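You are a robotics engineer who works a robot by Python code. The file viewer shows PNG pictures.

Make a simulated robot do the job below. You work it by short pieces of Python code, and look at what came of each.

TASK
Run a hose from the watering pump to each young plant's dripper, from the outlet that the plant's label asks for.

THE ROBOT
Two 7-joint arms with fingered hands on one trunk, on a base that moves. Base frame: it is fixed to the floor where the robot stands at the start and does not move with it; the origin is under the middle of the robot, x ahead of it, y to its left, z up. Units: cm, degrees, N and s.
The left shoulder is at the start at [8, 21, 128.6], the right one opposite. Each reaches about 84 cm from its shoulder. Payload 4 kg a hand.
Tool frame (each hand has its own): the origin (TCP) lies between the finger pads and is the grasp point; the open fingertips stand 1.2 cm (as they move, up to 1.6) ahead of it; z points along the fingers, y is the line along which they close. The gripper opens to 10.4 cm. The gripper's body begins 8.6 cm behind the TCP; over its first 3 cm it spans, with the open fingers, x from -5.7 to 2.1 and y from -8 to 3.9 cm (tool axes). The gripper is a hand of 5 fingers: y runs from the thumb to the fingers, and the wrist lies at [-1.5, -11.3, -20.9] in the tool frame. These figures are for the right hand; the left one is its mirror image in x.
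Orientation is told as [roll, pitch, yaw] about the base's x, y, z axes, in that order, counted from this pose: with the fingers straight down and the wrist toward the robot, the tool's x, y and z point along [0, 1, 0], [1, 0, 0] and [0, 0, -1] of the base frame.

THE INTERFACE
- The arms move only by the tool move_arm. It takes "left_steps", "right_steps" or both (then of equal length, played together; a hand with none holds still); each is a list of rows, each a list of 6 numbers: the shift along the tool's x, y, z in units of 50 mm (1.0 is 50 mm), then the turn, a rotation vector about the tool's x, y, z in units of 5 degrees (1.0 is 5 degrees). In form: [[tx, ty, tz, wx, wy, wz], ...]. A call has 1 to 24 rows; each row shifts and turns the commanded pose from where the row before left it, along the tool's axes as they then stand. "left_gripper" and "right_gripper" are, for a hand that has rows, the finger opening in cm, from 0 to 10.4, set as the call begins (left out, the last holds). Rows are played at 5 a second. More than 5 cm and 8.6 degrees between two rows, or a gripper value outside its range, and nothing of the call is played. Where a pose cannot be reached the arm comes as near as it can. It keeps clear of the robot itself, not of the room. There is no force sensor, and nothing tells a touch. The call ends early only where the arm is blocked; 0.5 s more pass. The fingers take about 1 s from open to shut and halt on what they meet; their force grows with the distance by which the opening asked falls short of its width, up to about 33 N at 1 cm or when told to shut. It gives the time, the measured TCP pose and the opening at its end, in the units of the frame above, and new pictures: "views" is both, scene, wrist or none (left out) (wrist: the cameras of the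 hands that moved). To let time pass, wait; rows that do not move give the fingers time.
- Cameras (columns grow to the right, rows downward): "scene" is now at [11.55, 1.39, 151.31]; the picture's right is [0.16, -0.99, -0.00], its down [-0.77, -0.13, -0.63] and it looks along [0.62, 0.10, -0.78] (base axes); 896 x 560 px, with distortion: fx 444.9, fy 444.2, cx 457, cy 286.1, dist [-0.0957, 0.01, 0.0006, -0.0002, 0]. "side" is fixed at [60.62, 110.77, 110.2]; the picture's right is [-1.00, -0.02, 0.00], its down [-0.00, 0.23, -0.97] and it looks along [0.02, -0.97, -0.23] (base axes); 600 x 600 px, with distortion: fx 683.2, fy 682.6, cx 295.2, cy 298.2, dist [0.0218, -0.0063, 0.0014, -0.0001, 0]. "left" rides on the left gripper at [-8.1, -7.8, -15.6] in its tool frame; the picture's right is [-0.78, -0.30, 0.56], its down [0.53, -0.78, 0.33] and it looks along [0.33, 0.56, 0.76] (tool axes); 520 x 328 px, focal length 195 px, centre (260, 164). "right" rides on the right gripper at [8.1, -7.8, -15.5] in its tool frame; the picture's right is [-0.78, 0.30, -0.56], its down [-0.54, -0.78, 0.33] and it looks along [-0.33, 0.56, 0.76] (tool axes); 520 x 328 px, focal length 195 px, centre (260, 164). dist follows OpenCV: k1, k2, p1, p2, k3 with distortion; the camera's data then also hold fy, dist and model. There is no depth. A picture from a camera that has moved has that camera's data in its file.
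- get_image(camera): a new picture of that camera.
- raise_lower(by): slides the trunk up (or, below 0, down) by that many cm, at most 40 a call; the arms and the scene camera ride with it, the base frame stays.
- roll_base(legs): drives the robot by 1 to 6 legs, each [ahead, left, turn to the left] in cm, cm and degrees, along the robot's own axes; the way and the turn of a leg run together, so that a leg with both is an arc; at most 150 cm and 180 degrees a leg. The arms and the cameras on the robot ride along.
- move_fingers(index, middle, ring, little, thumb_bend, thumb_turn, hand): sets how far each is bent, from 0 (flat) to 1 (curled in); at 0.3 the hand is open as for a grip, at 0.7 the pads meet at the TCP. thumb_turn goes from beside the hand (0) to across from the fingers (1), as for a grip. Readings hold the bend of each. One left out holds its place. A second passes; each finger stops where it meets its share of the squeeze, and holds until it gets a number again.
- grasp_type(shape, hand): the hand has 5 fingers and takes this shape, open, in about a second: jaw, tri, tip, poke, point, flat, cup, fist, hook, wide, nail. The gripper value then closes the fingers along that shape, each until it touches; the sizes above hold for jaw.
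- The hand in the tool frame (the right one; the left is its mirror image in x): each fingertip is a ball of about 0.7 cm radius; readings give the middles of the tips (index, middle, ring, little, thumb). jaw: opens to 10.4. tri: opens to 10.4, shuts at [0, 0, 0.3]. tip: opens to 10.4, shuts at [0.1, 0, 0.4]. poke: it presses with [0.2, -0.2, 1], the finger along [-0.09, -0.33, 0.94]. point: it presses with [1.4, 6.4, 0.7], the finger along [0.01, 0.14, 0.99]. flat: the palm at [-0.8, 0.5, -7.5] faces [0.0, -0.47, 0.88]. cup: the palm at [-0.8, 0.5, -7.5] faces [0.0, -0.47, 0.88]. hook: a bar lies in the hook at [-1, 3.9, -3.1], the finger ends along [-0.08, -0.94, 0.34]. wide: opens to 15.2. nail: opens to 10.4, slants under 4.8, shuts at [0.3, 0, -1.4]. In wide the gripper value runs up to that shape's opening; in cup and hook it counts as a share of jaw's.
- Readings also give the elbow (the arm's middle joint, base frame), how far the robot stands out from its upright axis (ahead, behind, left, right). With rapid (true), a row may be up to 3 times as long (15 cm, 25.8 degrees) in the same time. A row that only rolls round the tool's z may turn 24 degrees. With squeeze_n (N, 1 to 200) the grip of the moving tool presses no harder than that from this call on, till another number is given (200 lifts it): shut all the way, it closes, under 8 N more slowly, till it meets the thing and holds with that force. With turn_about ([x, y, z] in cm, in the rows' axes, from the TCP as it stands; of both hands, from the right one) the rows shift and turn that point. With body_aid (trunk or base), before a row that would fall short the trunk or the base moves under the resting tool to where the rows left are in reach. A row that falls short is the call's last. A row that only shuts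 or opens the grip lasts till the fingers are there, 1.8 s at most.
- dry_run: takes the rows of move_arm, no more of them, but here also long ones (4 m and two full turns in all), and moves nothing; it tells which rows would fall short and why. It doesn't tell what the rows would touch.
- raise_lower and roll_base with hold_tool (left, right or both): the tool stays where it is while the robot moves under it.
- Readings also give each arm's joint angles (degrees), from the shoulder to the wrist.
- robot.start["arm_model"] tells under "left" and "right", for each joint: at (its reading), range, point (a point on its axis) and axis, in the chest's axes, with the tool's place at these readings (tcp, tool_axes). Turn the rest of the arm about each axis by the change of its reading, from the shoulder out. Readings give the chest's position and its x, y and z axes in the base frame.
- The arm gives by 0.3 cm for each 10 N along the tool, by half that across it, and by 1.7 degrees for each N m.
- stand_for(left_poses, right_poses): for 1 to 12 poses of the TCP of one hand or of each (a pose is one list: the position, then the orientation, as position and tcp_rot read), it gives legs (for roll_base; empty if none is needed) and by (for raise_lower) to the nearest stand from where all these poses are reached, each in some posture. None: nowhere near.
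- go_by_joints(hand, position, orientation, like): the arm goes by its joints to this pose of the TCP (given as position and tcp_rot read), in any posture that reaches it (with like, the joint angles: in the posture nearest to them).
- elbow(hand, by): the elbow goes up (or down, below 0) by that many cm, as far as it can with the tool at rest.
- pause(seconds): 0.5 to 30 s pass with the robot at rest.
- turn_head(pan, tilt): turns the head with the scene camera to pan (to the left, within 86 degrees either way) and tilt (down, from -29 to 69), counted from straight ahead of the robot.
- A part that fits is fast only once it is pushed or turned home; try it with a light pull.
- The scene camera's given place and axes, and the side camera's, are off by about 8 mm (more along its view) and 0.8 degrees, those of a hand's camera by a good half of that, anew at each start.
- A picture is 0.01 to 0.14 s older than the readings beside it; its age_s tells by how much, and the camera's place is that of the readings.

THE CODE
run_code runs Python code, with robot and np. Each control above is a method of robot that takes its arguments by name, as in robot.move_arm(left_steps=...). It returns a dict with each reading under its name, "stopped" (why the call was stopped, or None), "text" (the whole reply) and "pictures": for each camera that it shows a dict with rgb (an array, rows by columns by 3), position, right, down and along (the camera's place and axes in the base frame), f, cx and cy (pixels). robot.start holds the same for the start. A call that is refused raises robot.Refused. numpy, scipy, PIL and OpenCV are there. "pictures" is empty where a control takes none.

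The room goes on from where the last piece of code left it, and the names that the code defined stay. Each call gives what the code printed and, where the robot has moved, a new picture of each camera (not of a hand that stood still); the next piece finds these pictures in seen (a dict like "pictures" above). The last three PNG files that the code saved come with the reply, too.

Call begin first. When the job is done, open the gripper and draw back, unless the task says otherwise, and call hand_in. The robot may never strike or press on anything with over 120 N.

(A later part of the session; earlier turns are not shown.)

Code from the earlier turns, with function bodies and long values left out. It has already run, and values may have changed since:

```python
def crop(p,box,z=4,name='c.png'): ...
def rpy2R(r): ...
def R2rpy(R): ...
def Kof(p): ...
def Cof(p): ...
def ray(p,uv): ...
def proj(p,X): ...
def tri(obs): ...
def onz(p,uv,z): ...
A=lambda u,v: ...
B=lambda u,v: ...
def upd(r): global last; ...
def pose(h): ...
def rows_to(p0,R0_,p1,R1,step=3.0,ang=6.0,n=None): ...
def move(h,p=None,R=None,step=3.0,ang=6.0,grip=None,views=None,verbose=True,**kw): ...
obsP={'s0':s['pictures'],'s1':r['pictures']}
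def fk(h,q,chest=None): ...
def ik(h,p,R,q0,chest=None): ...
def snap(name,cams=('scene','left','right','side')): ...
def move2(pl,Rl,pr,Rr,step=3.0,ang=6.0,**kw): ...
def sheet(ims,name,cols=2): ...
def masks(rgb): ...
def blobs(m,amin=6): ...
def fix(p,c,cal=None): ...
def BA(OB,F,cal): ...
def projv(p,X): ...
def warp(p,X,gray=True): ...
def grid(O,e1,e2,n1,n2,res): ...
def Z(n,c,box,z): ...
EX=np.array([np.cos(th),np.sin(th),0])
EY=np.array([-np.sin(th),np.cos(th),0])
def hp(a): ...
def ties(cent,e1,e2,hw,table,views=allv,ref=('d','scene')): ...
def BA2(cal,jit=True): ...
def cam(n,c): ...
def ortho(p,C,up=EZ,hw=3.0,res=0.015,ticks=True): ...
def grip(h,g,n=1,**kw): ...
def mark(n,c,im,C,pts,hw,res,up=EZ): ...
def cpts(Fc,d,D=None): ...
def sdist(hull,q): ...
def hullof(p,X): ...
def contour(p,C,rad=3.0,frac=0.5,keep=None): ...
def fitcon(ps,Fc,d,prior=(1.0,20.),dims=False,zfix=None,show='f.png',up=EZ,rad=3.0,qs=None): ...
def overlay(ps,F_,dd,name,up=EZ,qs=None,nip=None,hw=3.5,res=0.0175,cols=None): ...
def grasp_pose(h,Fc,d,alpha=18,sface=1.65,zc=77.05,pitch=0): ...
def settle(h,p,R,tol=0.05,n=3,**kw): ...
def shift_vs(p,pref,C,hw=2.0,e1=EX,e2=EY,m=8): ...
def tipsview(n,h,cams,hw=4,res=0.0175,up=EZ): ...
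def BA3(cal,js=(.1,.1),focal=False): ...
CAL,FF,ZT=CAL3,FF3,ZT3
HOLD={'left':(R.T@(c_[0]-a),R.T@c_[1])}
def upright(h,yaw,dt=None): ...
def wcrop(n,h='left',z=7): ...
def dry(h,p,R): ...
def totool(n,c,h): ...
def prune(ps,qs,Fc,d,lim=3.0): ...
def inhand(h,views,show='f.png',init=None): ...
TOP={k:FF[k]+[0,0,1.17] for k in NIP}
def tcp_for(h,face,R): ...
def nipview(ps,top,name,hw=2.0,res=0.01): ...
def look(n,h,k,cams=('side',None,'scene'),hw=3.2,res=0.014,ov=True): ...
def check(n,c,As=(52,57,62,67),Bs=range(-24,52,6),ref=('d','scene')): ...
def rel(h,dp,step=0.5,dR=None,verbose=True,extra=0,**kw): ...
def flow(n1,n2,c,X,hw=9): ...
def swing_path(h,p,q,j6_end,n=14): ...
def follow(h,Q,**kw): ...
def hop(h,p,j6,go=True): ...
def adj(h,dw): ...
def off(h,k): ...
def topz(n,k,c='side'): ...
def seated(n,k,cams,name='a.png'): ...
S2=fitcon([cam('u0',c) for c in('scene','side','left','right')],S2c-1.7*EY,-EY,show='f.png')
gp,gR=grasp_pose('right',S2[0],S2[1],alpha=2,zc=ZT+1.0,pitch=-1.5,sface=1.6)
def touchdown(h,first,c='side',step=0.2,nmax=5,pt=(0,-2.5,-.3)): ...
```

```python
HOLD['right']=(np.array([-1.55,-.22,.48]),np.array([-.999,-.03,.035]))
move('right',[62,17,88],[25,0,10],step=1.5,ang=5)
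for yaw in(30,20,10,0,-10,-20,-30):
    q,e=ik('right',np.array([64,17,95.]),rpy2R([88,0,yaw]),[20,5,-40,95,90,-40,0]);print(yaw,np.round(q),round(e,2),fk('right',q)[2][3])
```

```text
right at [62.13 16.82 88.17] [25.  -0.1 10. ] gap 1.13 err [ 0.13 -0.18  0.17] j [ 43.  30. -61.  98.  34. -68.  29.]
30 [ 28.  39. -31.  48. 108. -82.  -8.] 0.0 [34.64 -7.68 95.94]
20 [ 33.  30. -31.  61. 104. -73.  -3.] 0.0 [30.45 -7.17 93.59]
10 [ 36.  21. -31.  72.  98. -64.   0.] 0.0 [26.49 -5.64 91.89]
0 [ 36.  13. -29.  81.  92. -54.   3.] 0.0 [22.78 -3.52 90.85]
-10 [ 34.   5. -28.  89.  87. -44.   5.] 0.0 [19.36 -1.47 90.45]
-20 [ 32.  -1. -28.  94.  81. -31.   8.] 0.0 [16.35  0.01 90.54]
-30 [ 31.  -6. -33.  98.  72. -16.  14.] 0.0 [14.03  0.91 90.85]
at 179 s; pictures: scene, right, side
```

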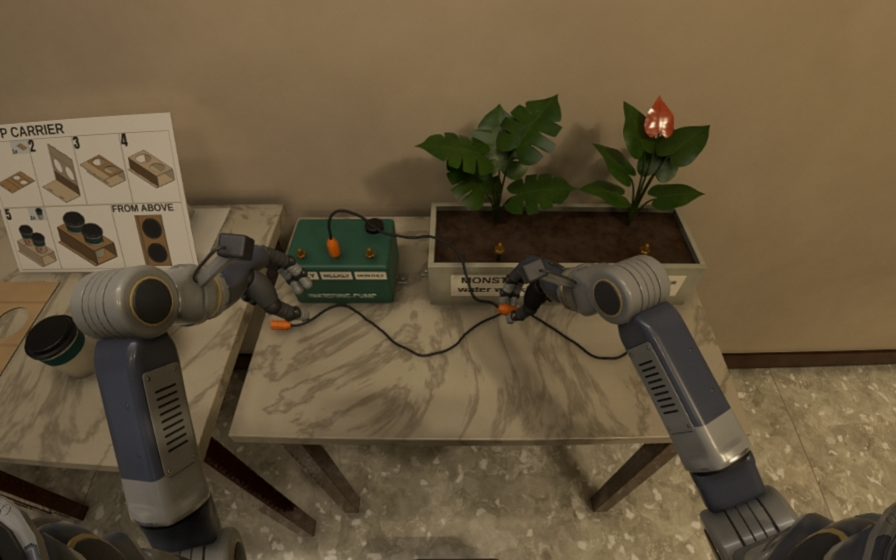

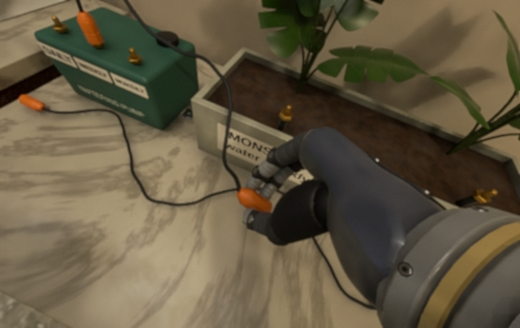

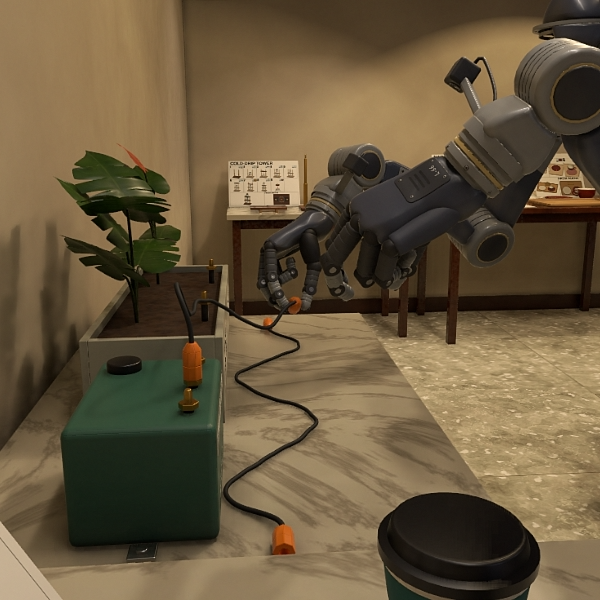

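```python
move('left',[52,52,100],[-30,0,20],verbose=False)
move('right',[65,19,95],[88,0,-15],step=1.5,ang=6)
hop('right',[65,19,95],35)
Ru=upright('right',-88);print(R2rpy(Ru))
tp=tcp_for('right',TOP['mon']-6*EX+[0,0,1.5],Ru);dry('right',tcp_for('right',TOP['mon']-[0,0,2],Ru),Ru)
move('right',tp,Ru,step=1.5)
look('u5','right','mon');sheet([wcrop(n,'right') for n in('u3','u4','u5')],'b.png',3)
nipview([cam('a','side'),cam('u5','side'),cam('u0','scene'),cam('u5','scene'),cam('u5','right'),cam('u1','right'),cam('u0','left')],TOP['mon'],'c.png')
```

```text
right at [65.06 19.15 94.74] [ 88.1   0.1 -15.3] gap 1.16 err [ 0.06  0.15 -0.26] j [ 49.   4. -49.  90.  86. -32.   7.]
to [ 21.  -2. -49.  90.  81.  35.   7.] [65.   19.   94.99] [ 92.56  -2.16 -53.78] elbow [16.61 -0.99 90.78] path box [64.84 18.97 94.98] [67.09 20.12 95.05]
[64.97, 19.09, 94.99] [92.4, -2.4, -53.8] [32.1, -2.4, -59.2, 90.4, 80.5, 34.1, 6.2] 1.16 186.0
[ 87.99  -1.72 -88.12]
every row is in reach
right fingertips at the last pose, as now bent (base frame): [[74.2, 17.5, 90.6], [74.2, 17.6, 88.8], [67.1, 18.9, 87.4], [66.7, 19.0, 86.2], [74.0, 20.4, 89.6]]
right at [67.84 18.21 93.2 ] [ 88.   -1.4 -88.2] gap 1.05 err [ 0.05 -0.01  0.01] j [ -9.  29. -53.  64. 115.  97.   5.]
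u5 face-top [-5.92 -0.62  1.51] dir [-0.    0.01 -1.  ] gap 1.05
at 188 s; pictures: scene, right, left, side, a.png, b.png, c.png
```

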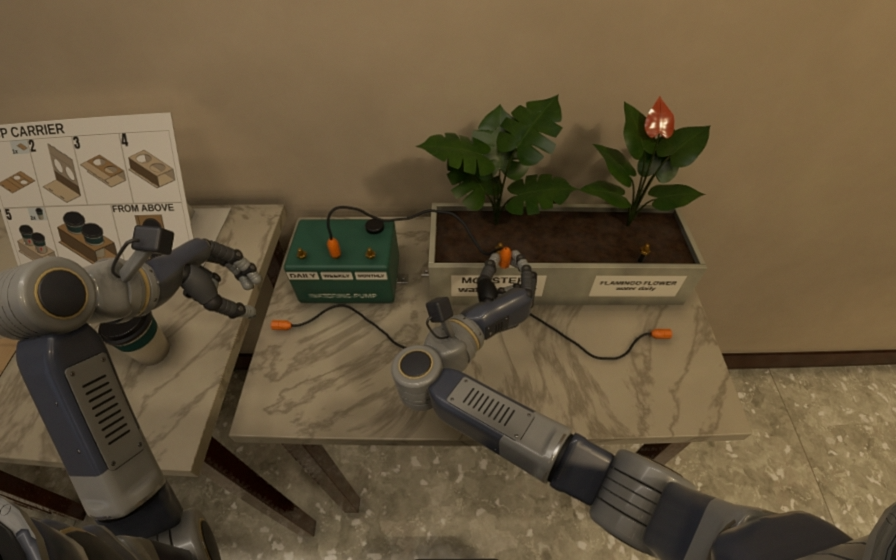

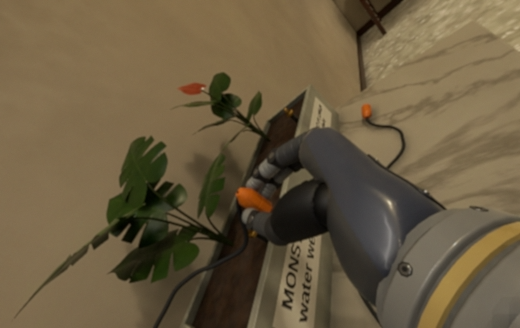

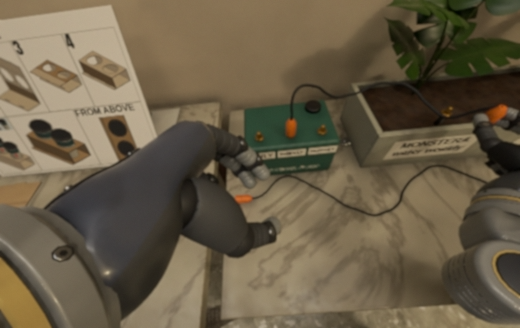

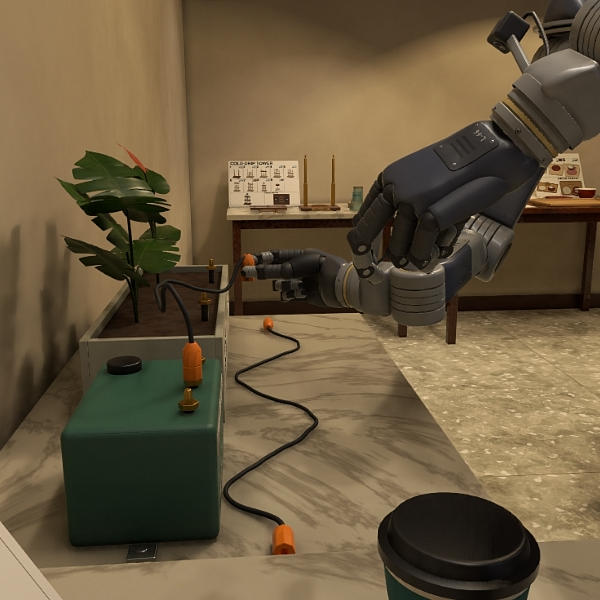

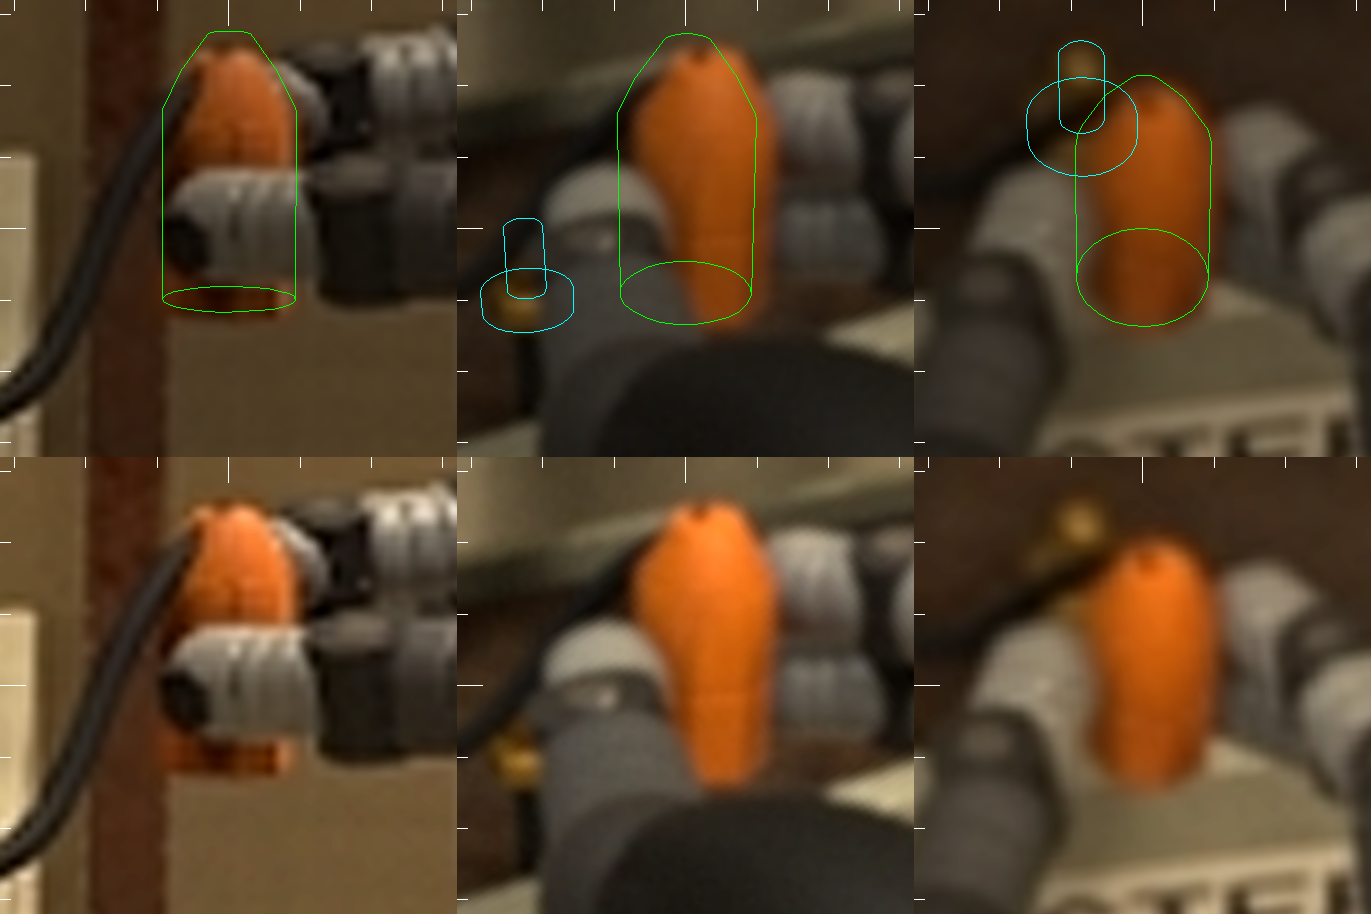

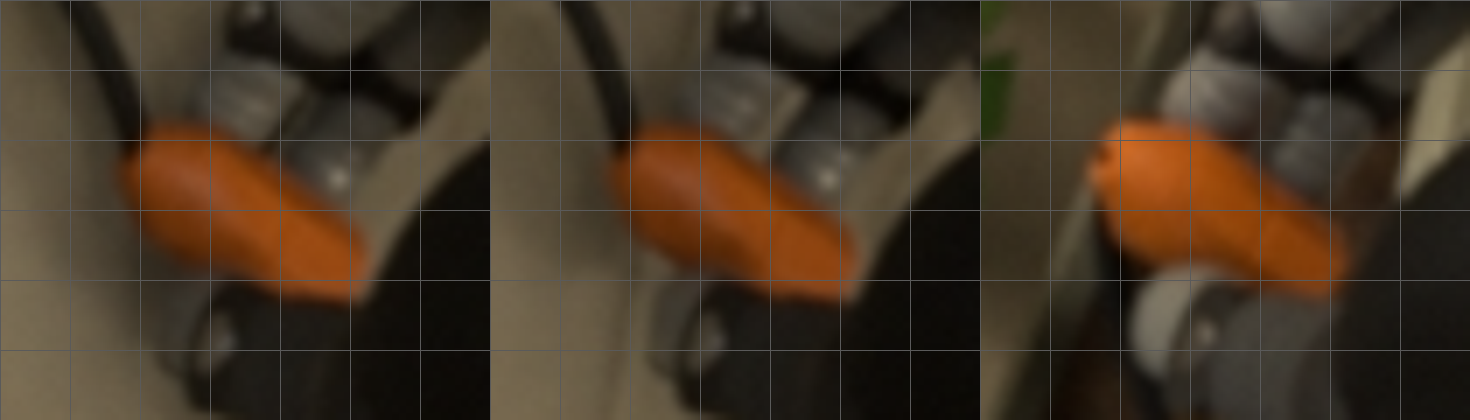

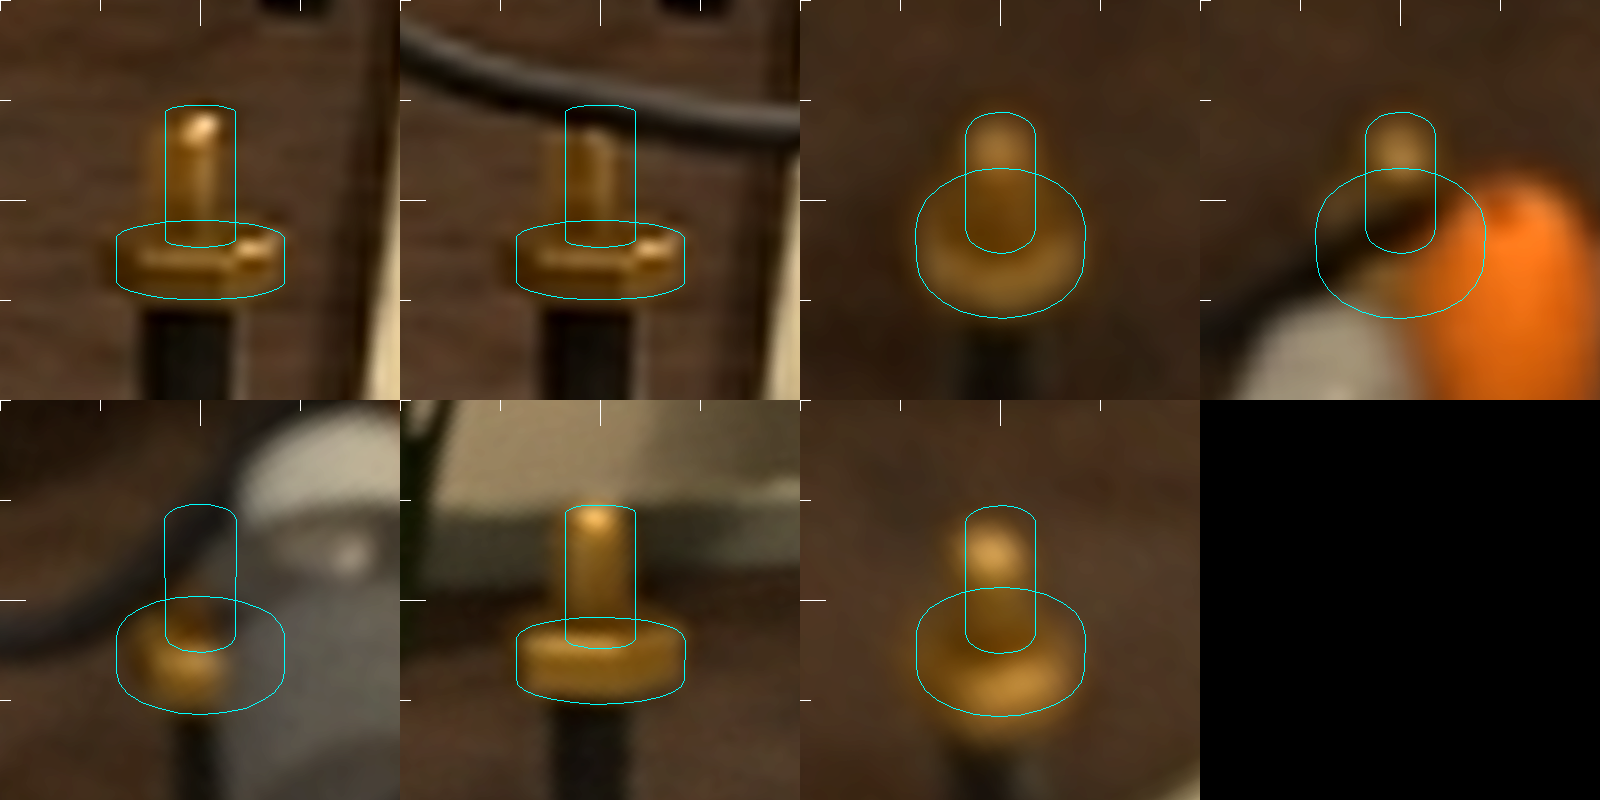

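```python
TOP['mon']=TOP['mon']+[.13,0,-.05]
adj('right',[.04,-.14,-.17]);o=off('right','mon');print(o)
rel('right',[-o[0],-o[1],0.7-o[2]],0.8,extra=1)
look('u6','right','mon')
```

```text
[-6.01 -0.76  1.39]
right moved [ 6.01  0.67 -0.7 ] at [73.85 18.88 92.5 ] [ 88.   -1.4 -88.2] gap 1.05 [[0.82, 1.31, 0.46], [-0.81, 1.22, 0.33], [0.04, -1.58, 0.19]] t 189.7
u6 face-top [-0.   -0.09  0.69] dir [-0.    0.01 -1.  ] gap 1.05
at 190 s; pictures: scene, right, side, a.png
```

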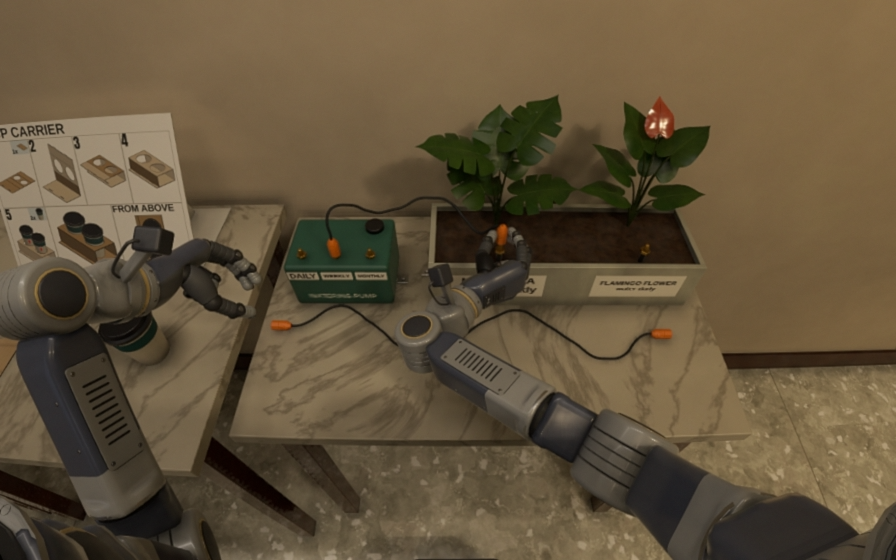

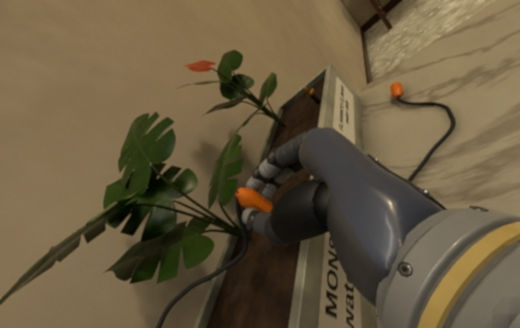

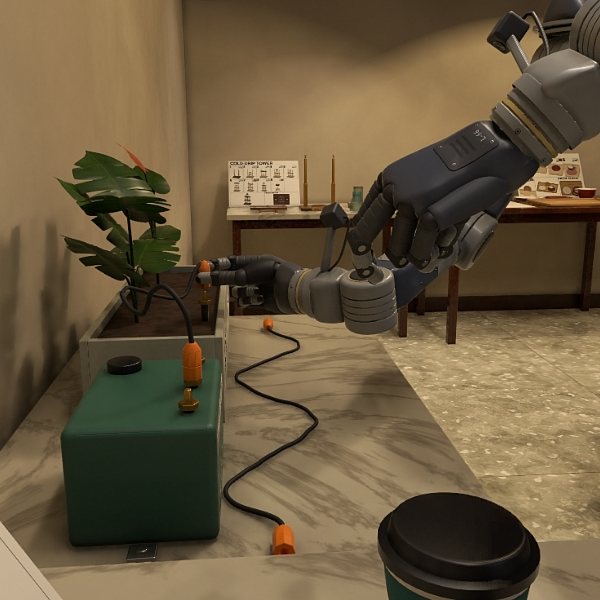

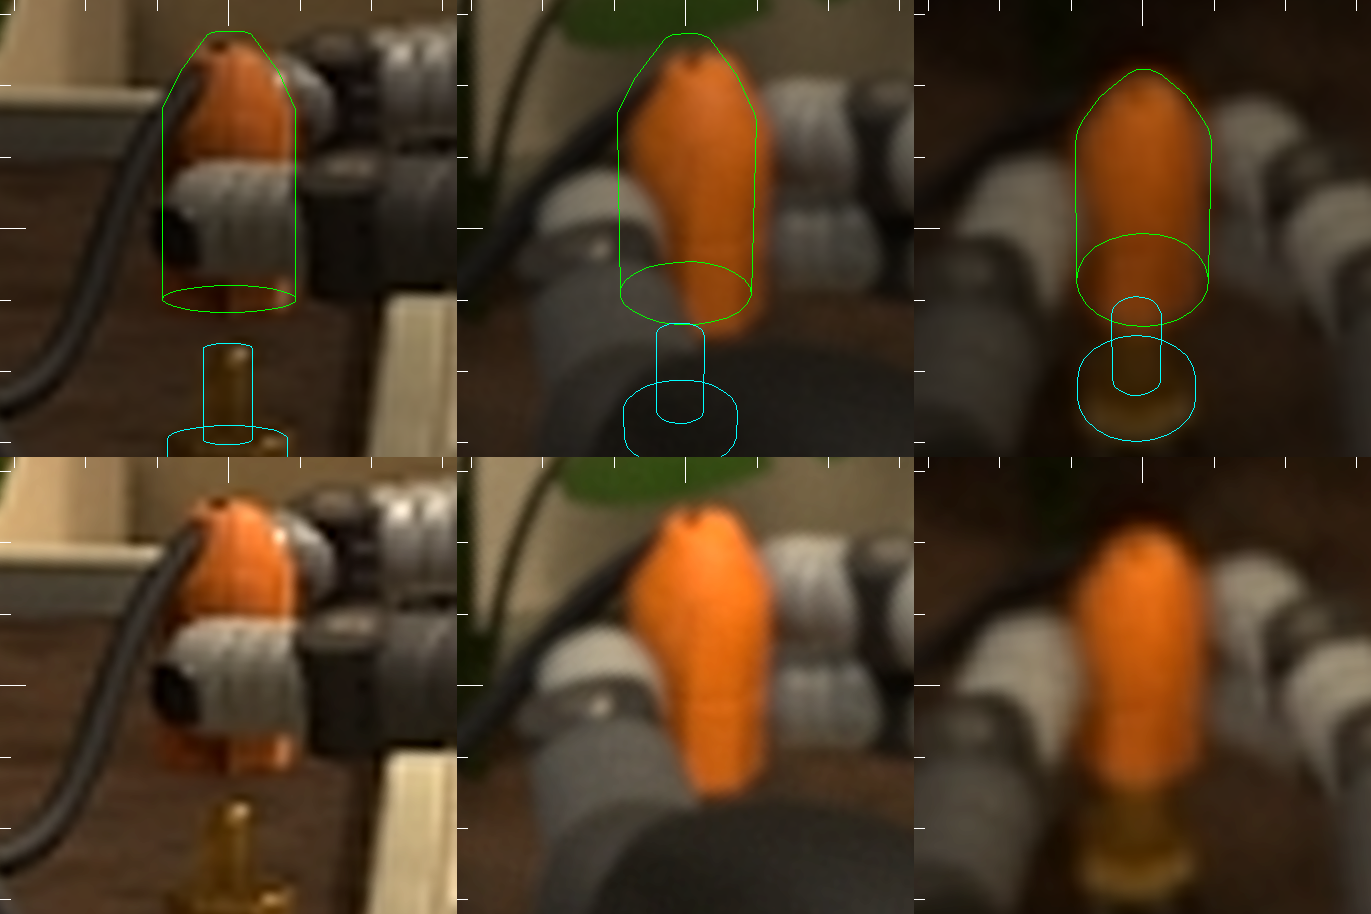

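```python
print(topz('u6','mon'))
rel('right',[-.05,.05,-.25],0.3)
rel('right',[0,0,-.75],0.2,extra=1)
look('u7','right','mon');print(topz('u7','mon'))
```

```text
(np.float64(3.66), np.float64(0.24))
right moved [-0.1   0.02 -0.28] at [73.75 18.9  92.22] [ 88.   -1.4 -88.2] gap 1.05 [[0.82, 1.31, 0.46], [-0.81, 1.22, 0.33], [0.04, -1.58, 0.19]] t 190.3
right moved [-0.05 -0.03 -0.68] at [73.7  18.87 91.54] [ 88.1  -1.4 -88.2] gap 1.05 [[0.82, 1.31, 0.46], [-0.81, 1.22, 0.33], [0.04, -1.58, 0.19]] t 191.4
u7 face-top [-0.15 -0.1  -0.27] dir [ 0.    0.01 -1.  ] gap 1.05
(np.float64(2.82), np.float64(0.22))
at 191 s; pictures: scene, right, side, a.png
```

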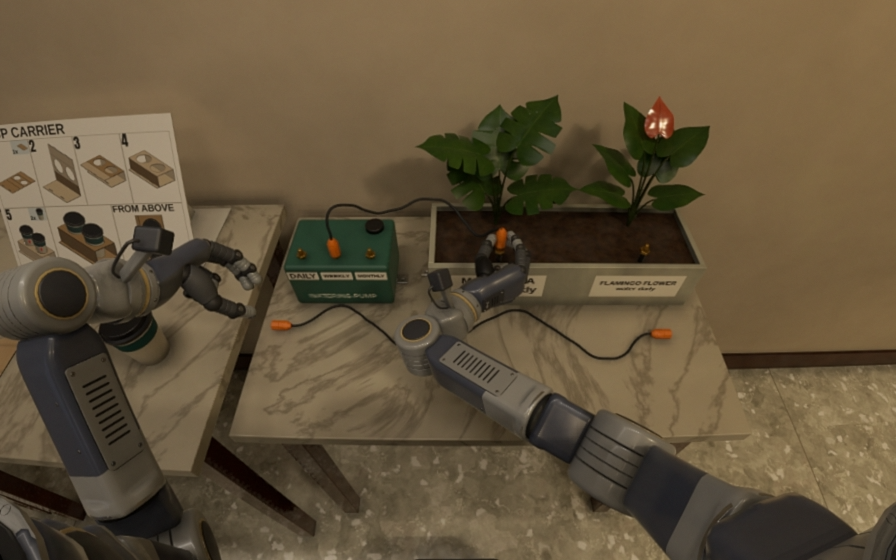

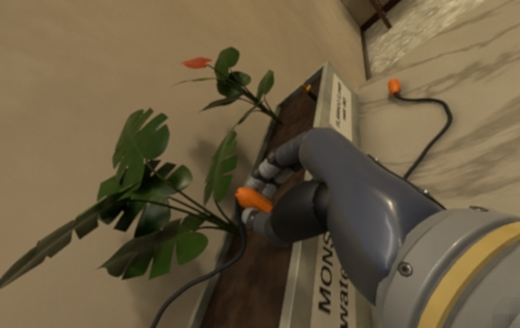

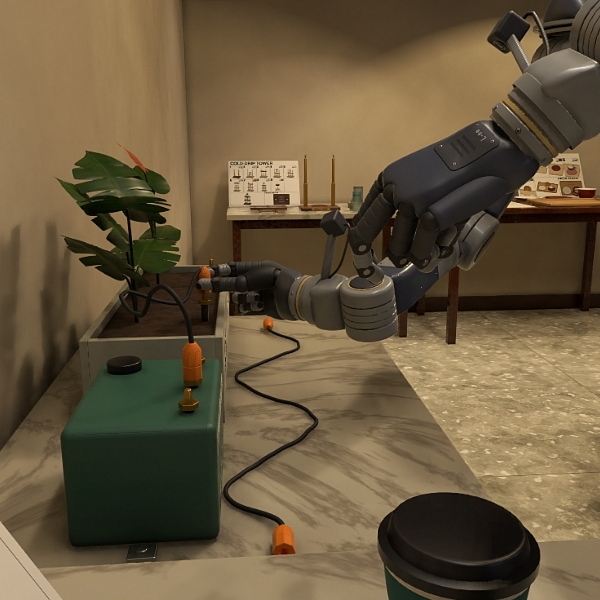

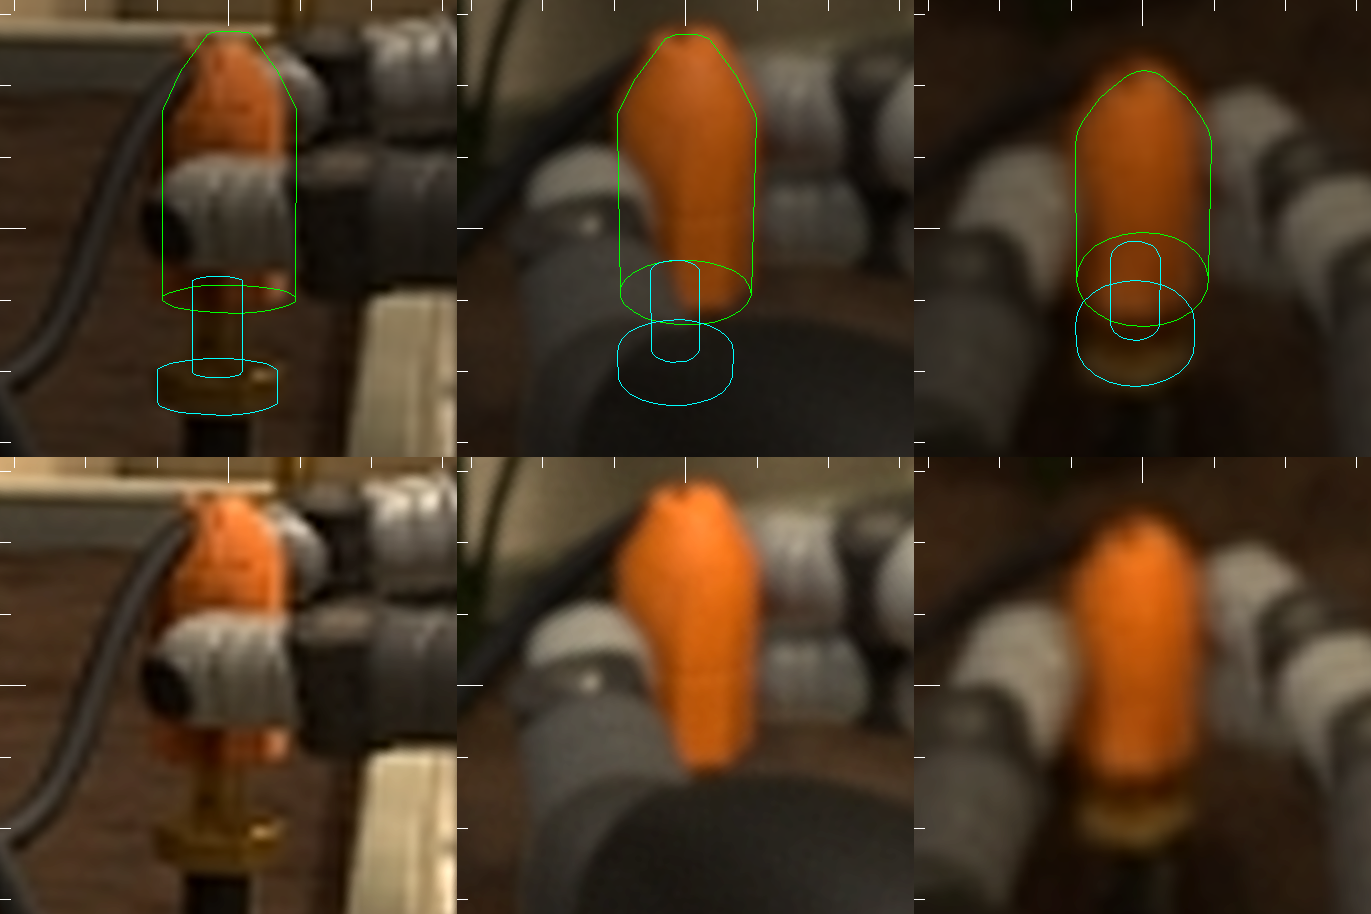

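```python
rel('right',[0,0,-.6],0.2,extra=1);snap('u8',('side',));print(topz('u8','mon'))
grip('right',0,2,squeeze_n=20)
for i in range(3):
    rel('right',[0,0,-.35],0.2,extra=1);snap('u8',('side',));print(topz('u8','mon'))
look('u8','right','mon')
```

```text
right moved [ 0.06  0.12 -0.52] at [73.76 18.99 91.02] [ 88.2  -1.5 -88.1] gap 1.13 [[0.96, 1.32, 0.41], [-0.83, 1.14, 0.31], [0.04, -1.58, 0.19]] t 192.3
(np.float64(2.46), np.float64(0.22))
gap 0.98 tips [[0.9, 1.16, 0.36], [-0.7, 0.99, 0.39], [0.04, -1.58, 0.19]] [0.66, 0.67, 1.0, 1.0, 0.65, 1.0]
right moved [-0.02 -0.05 -0.1 ] at [73.81 18.93 90.89] [ 88.4  -1.4 -88.3] gap 0.97 [[0.98, 1.26, 0.35], [-0.5, 1.16, 0.43], [0.1, -1.65, 0.27]] t 193.7
(np.float64(2.32), np.float64(0.18))
right moved [ 0.03  0.   -0.23] at [73.84 18.93 90.66] [ 88.7  -1.4 -88.2] gap 0.99 [[0.98, 1.26, 0.35], [-0.5, 1.16, 0.43], [0.21, -1.57, 0.25]] t 194.4
(np.float64(2.22), np.float64(0.2))
right moved [-0.05  0.12 -0.35] at [73.79 19.05 90.31] [ 88.6  -1.4 -88.2] gap 0.99 [[0.98, 1.26, 0.35], [-0.5, 1.16, 0.43], [0.21, -1.57, 0.25]] t 195.2
(np.float64(1.82), np.float64(0.26))
u8 face-top [-0.04  0.08 -1.49] dir [ 0.01  0.01 -1.  ] gap 0.99
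at 195 s; pictures: scene, right, side, a.png
```

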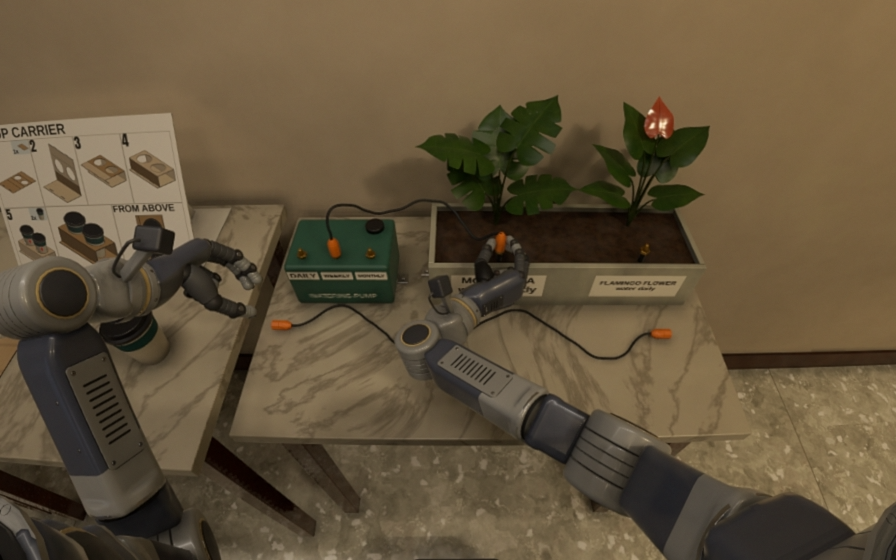

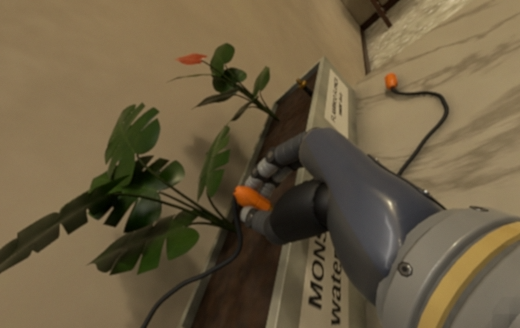

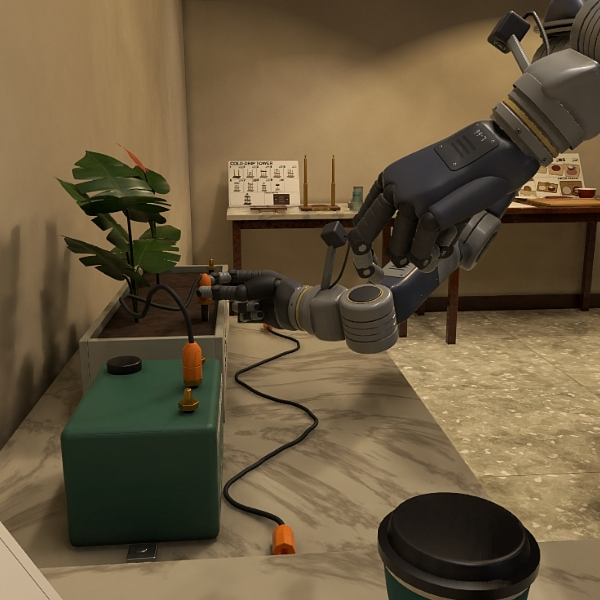

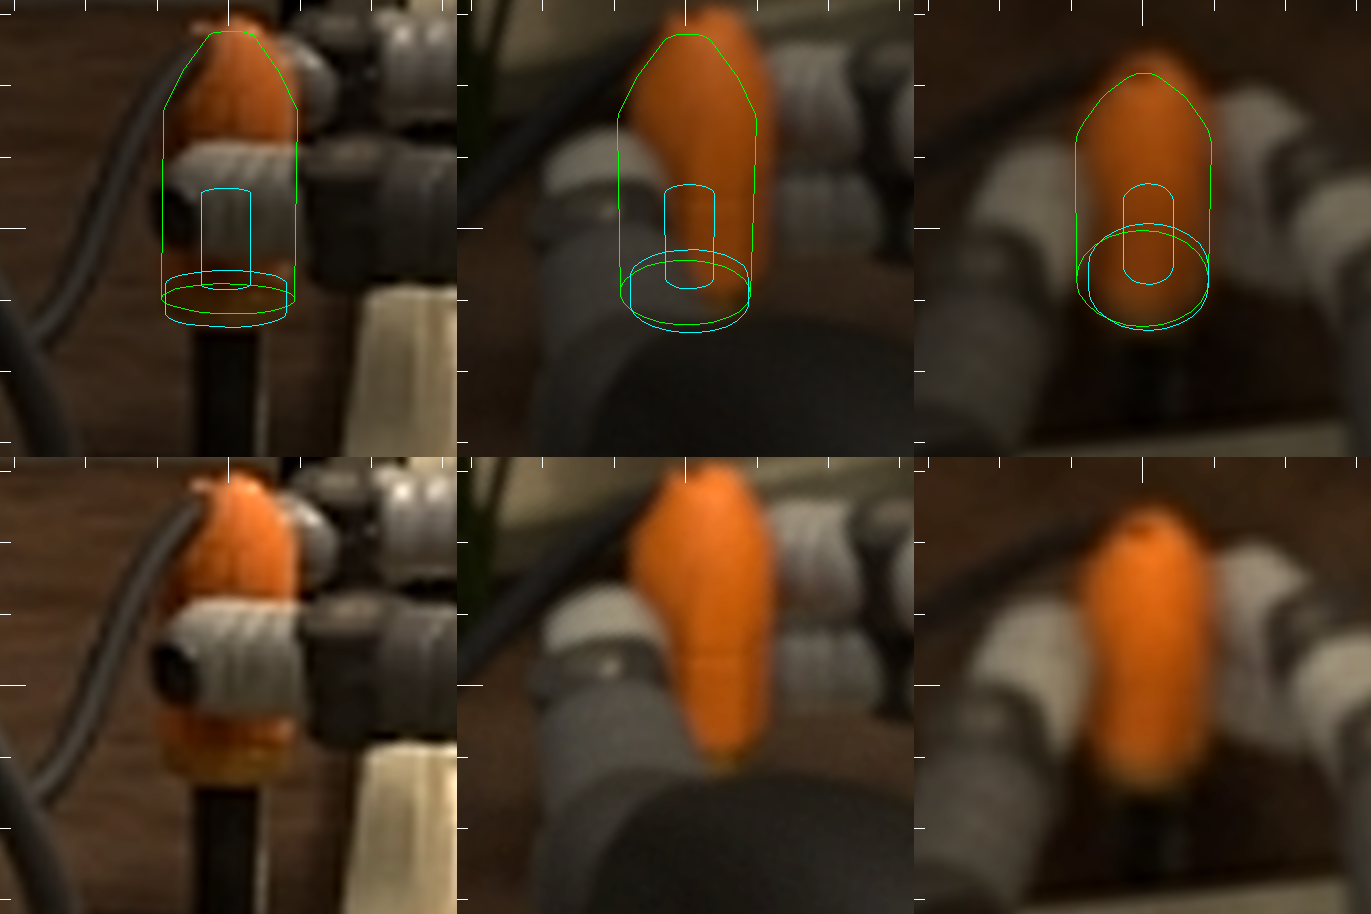

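```python
def test_release(h,k,neutral,n):
    rel(h,[0,0,-.25],0.2,extra=1);snap(n,('side',));print('push',topz(n,k))
    rel(h,[0,0,neutral+.25],0.2,extra=1);snap(n,('side',));print('neutral',topz(n,k))
    rel(h,[0,0,.25],0.2,extra=1);snap(n,('side',));print('pull',topz(n,k))
    rel(h,[0,0,-.45],0.2,extra=1);snap(n,('side',));print('back',topz(n,k))
def release(h,k,n):
    grip(h,3.6,4)
    a,R=pose(h);z=R[:,2].copy();z[2]=0;z/=np.linalg.norm(z)
    rel(h,[0,0,0.5]-3*z,0.7);rel(h,[0,0,2]-6*z,1.5)
    snap(n);print(topz(n,k));seated(n,k,('side','left','right','scene'))
test_release('right','mon',0.75,'u9')
release('right','mon','u10')
```

```text
right moved [-0.02 -0.11 -0.06] at [73.77 18.94 90.25] [ 88.7  -1.4 -88.2] gap 1.07 [[1.08, 1.3, 0.42], [-0.6, 1.22, 0.32], [0.15, -1.57, 0.31]] t 195.8
push (np.float64(1.8), np.float64(0.25))
right moved [-0.05  0.03  0.18] at [73.72 18.97 90.43] [ 87.9  -1.4 -88.1] gap 1.07 [[0.94, 1.21, 0.38], [-1.09, 1.15, 0.37], [-0.12, -1.53, 0.28]] t 197.1
neutral (np.float64(1.8), np.float64(0.24))
right moved [ 0.07 -0.06  0.12] at [73.79 18.91 90.55] [ 87.8  -1.2 -88.2] gap 1.03 [[0.94, 1.21, 0.38], [-0.98, 1.14, 0.43], [-0.12, -1.53, 0.28]] t 197.8
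pull (np.float64(1.82), np.float64(0.27))
right moved [ 0.01  0.01 -0.03] at [73.8  18.92 90.52] [ 88.2  -1.4 -88. ] gap 1.03 [[0.94, 1.21, 0.38], [-0.98, 1.14, 0.43], [-0.24, -1.62, 0.26]] t 198.7
back (np.float64(1.82), np.float64(0.24))
gap 3.71 tips [[0.9, 2.43, 0.4], [-0.83, 2.49, 0.43], [0.02, -2.68, 0.24]] [0.56, 0.56, 0.95, 0.96, 0.54, 1.0]
right moved [-2.92 -0.23  0.5 ] at [70.92 18.62 90.98] [ 88.1  -1.3 -88.1] gap 3.71 [[0.9, 2.43, 0.4], [-0.83, 2.49, 0.43], [0.02, -2.68, 0.24]] t 201.9
right moved [-5.94 -0.05  1.94] at [64.98 18.57 92.92] [ 88.1  -1.3 -88.1] gap 3.71 [[0.9, 2.43, 0.4], [-0.83, 2.49, 0.43], [0.02, -2.68, 0.24]] t 203.4
(np.float64(1.96), np.float64(0.27))
at 203 s; pictures: scene, right, side, a.png
```

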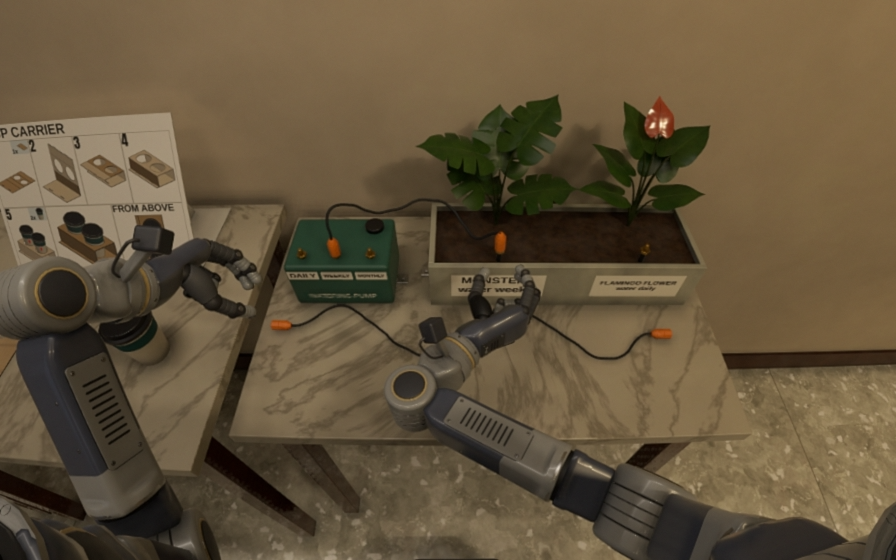

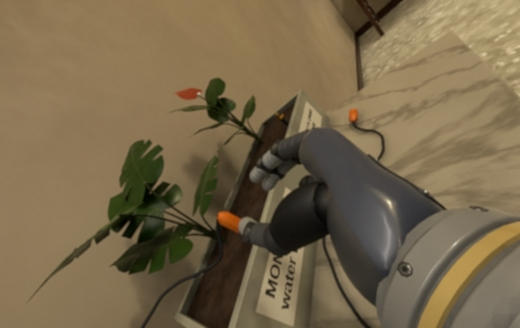

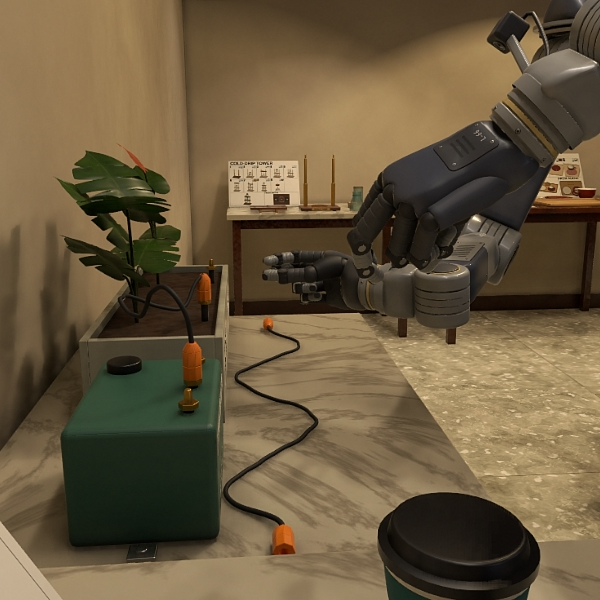

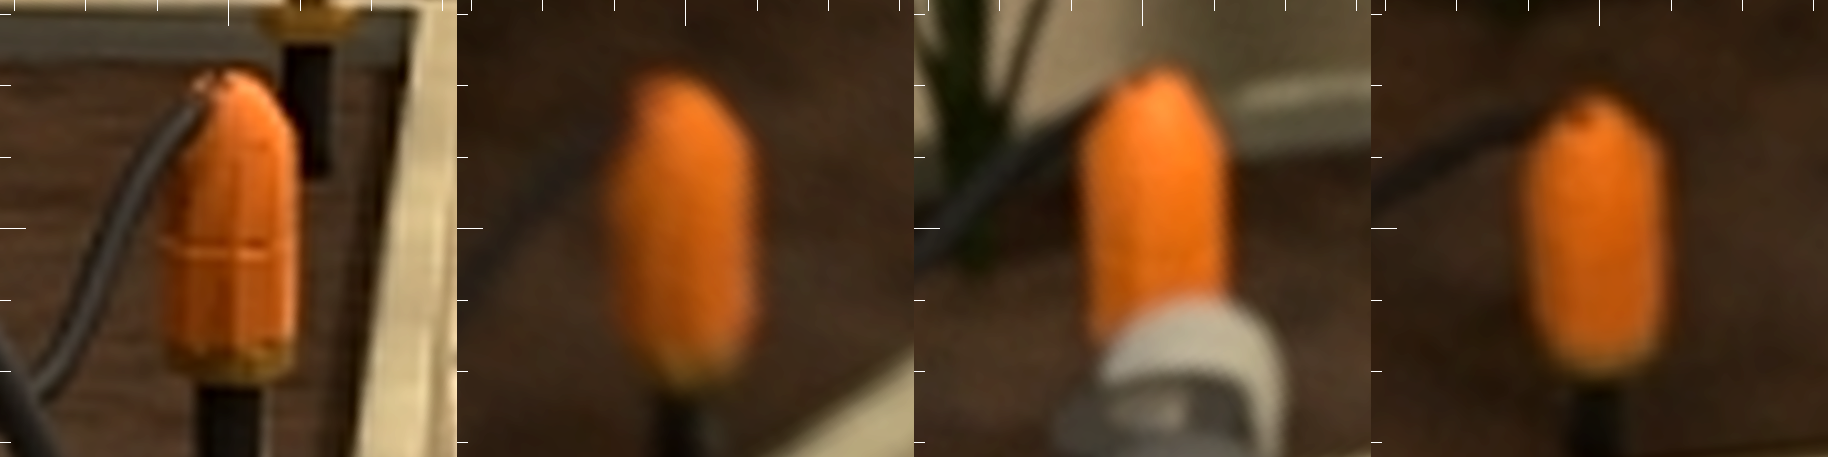

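```python
move('right',[62,12,96],[91,-2,-60],step=2)
hop('right',[62,8,97],-35)
move('right',[60,-6,92],[25,0,-5],step=2.5)
snap('v0')
L2=fitcon([cam('v0',c) for c in('side','right')]+[cam('u10','scene'),cam('b','right')],FF['L2']-1.7*EY-[0,0,.15],-EY,show=None,zfix=ZT+.97);print(L2)
gp,gR=grasp_pose('right',L2[0],L2[1],alpha=2,zc=ZT+1.0,pitch=-1.5,sface=1.6);print(gp,R2rpy(gR))
move('right',gp+[-2,0,9],gR,grip=3.4);move('right',gp+[0,0,2.4],gR,step=1.2)
snap('v1')
print(fitcon([cam('v1',c) for c in('side','right','scene')],*L2,show='f.png',zfix=ZT+.97))
sheet(tipsview('v1','right',['side','right','scene']),'a.png',3)
```

```text
right at [61.88 12.03 96.06] [ 90.8  -2.1 -60. ] gap 3.71 err [-0.12  0.03  0.06] j [ 29. -17. -42. 102.  73.  24.   5.]
to [ 65. -18. -41. 107.  72. -35.   5.] [62.  8. 97.] [ 87.71  -1.12 -37.46] elbow [12.21  8.5  92.6 ] path box [61.76  8.   96.11] [63.37 11.99 97.  ]
[61.97, 8.0, 96.99] [87.7, -1.1, -37.3] [60.6, -17.6, -38.4, 107.5, 72.0, -34.2, 5.6] 3.71 206.7
right at [60.08 -6.18 92.03] [25.2 -0.1 -5.1] gap 3.71 err [ 0.08 -0.18  0.03] j [ 63.  24. -36. 104.  42. -86.   6.]
(array([ 67.49, -13.94,  76.79]), array([ 0.06, -1.  ,  0.01]))
[ 67.4  -12.33  77.19] [-2.  -1.5  3.2]
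right at [ 65.33 -12.2   86.11] [-2.1 -1.4  3.3] gap 3.56 err [-0.07  0.13 -0.08] j [ 59.  30. -43.  91.  26. -74.  -9.]
right at [ 67.44 -12.45  79.47] [-2.1 -1.4  3.3] gap 3.56 err [ 0.04 -0.12 -0.12] j [ 57.  29. -45.  79.  25. -61. -11.]
(array([ 67.58, -14.02,  76.81]), array([ 0.06, -1.  ,  0.02]))
at 213 s; pictures: scene, right, side, f.png, a.png
```

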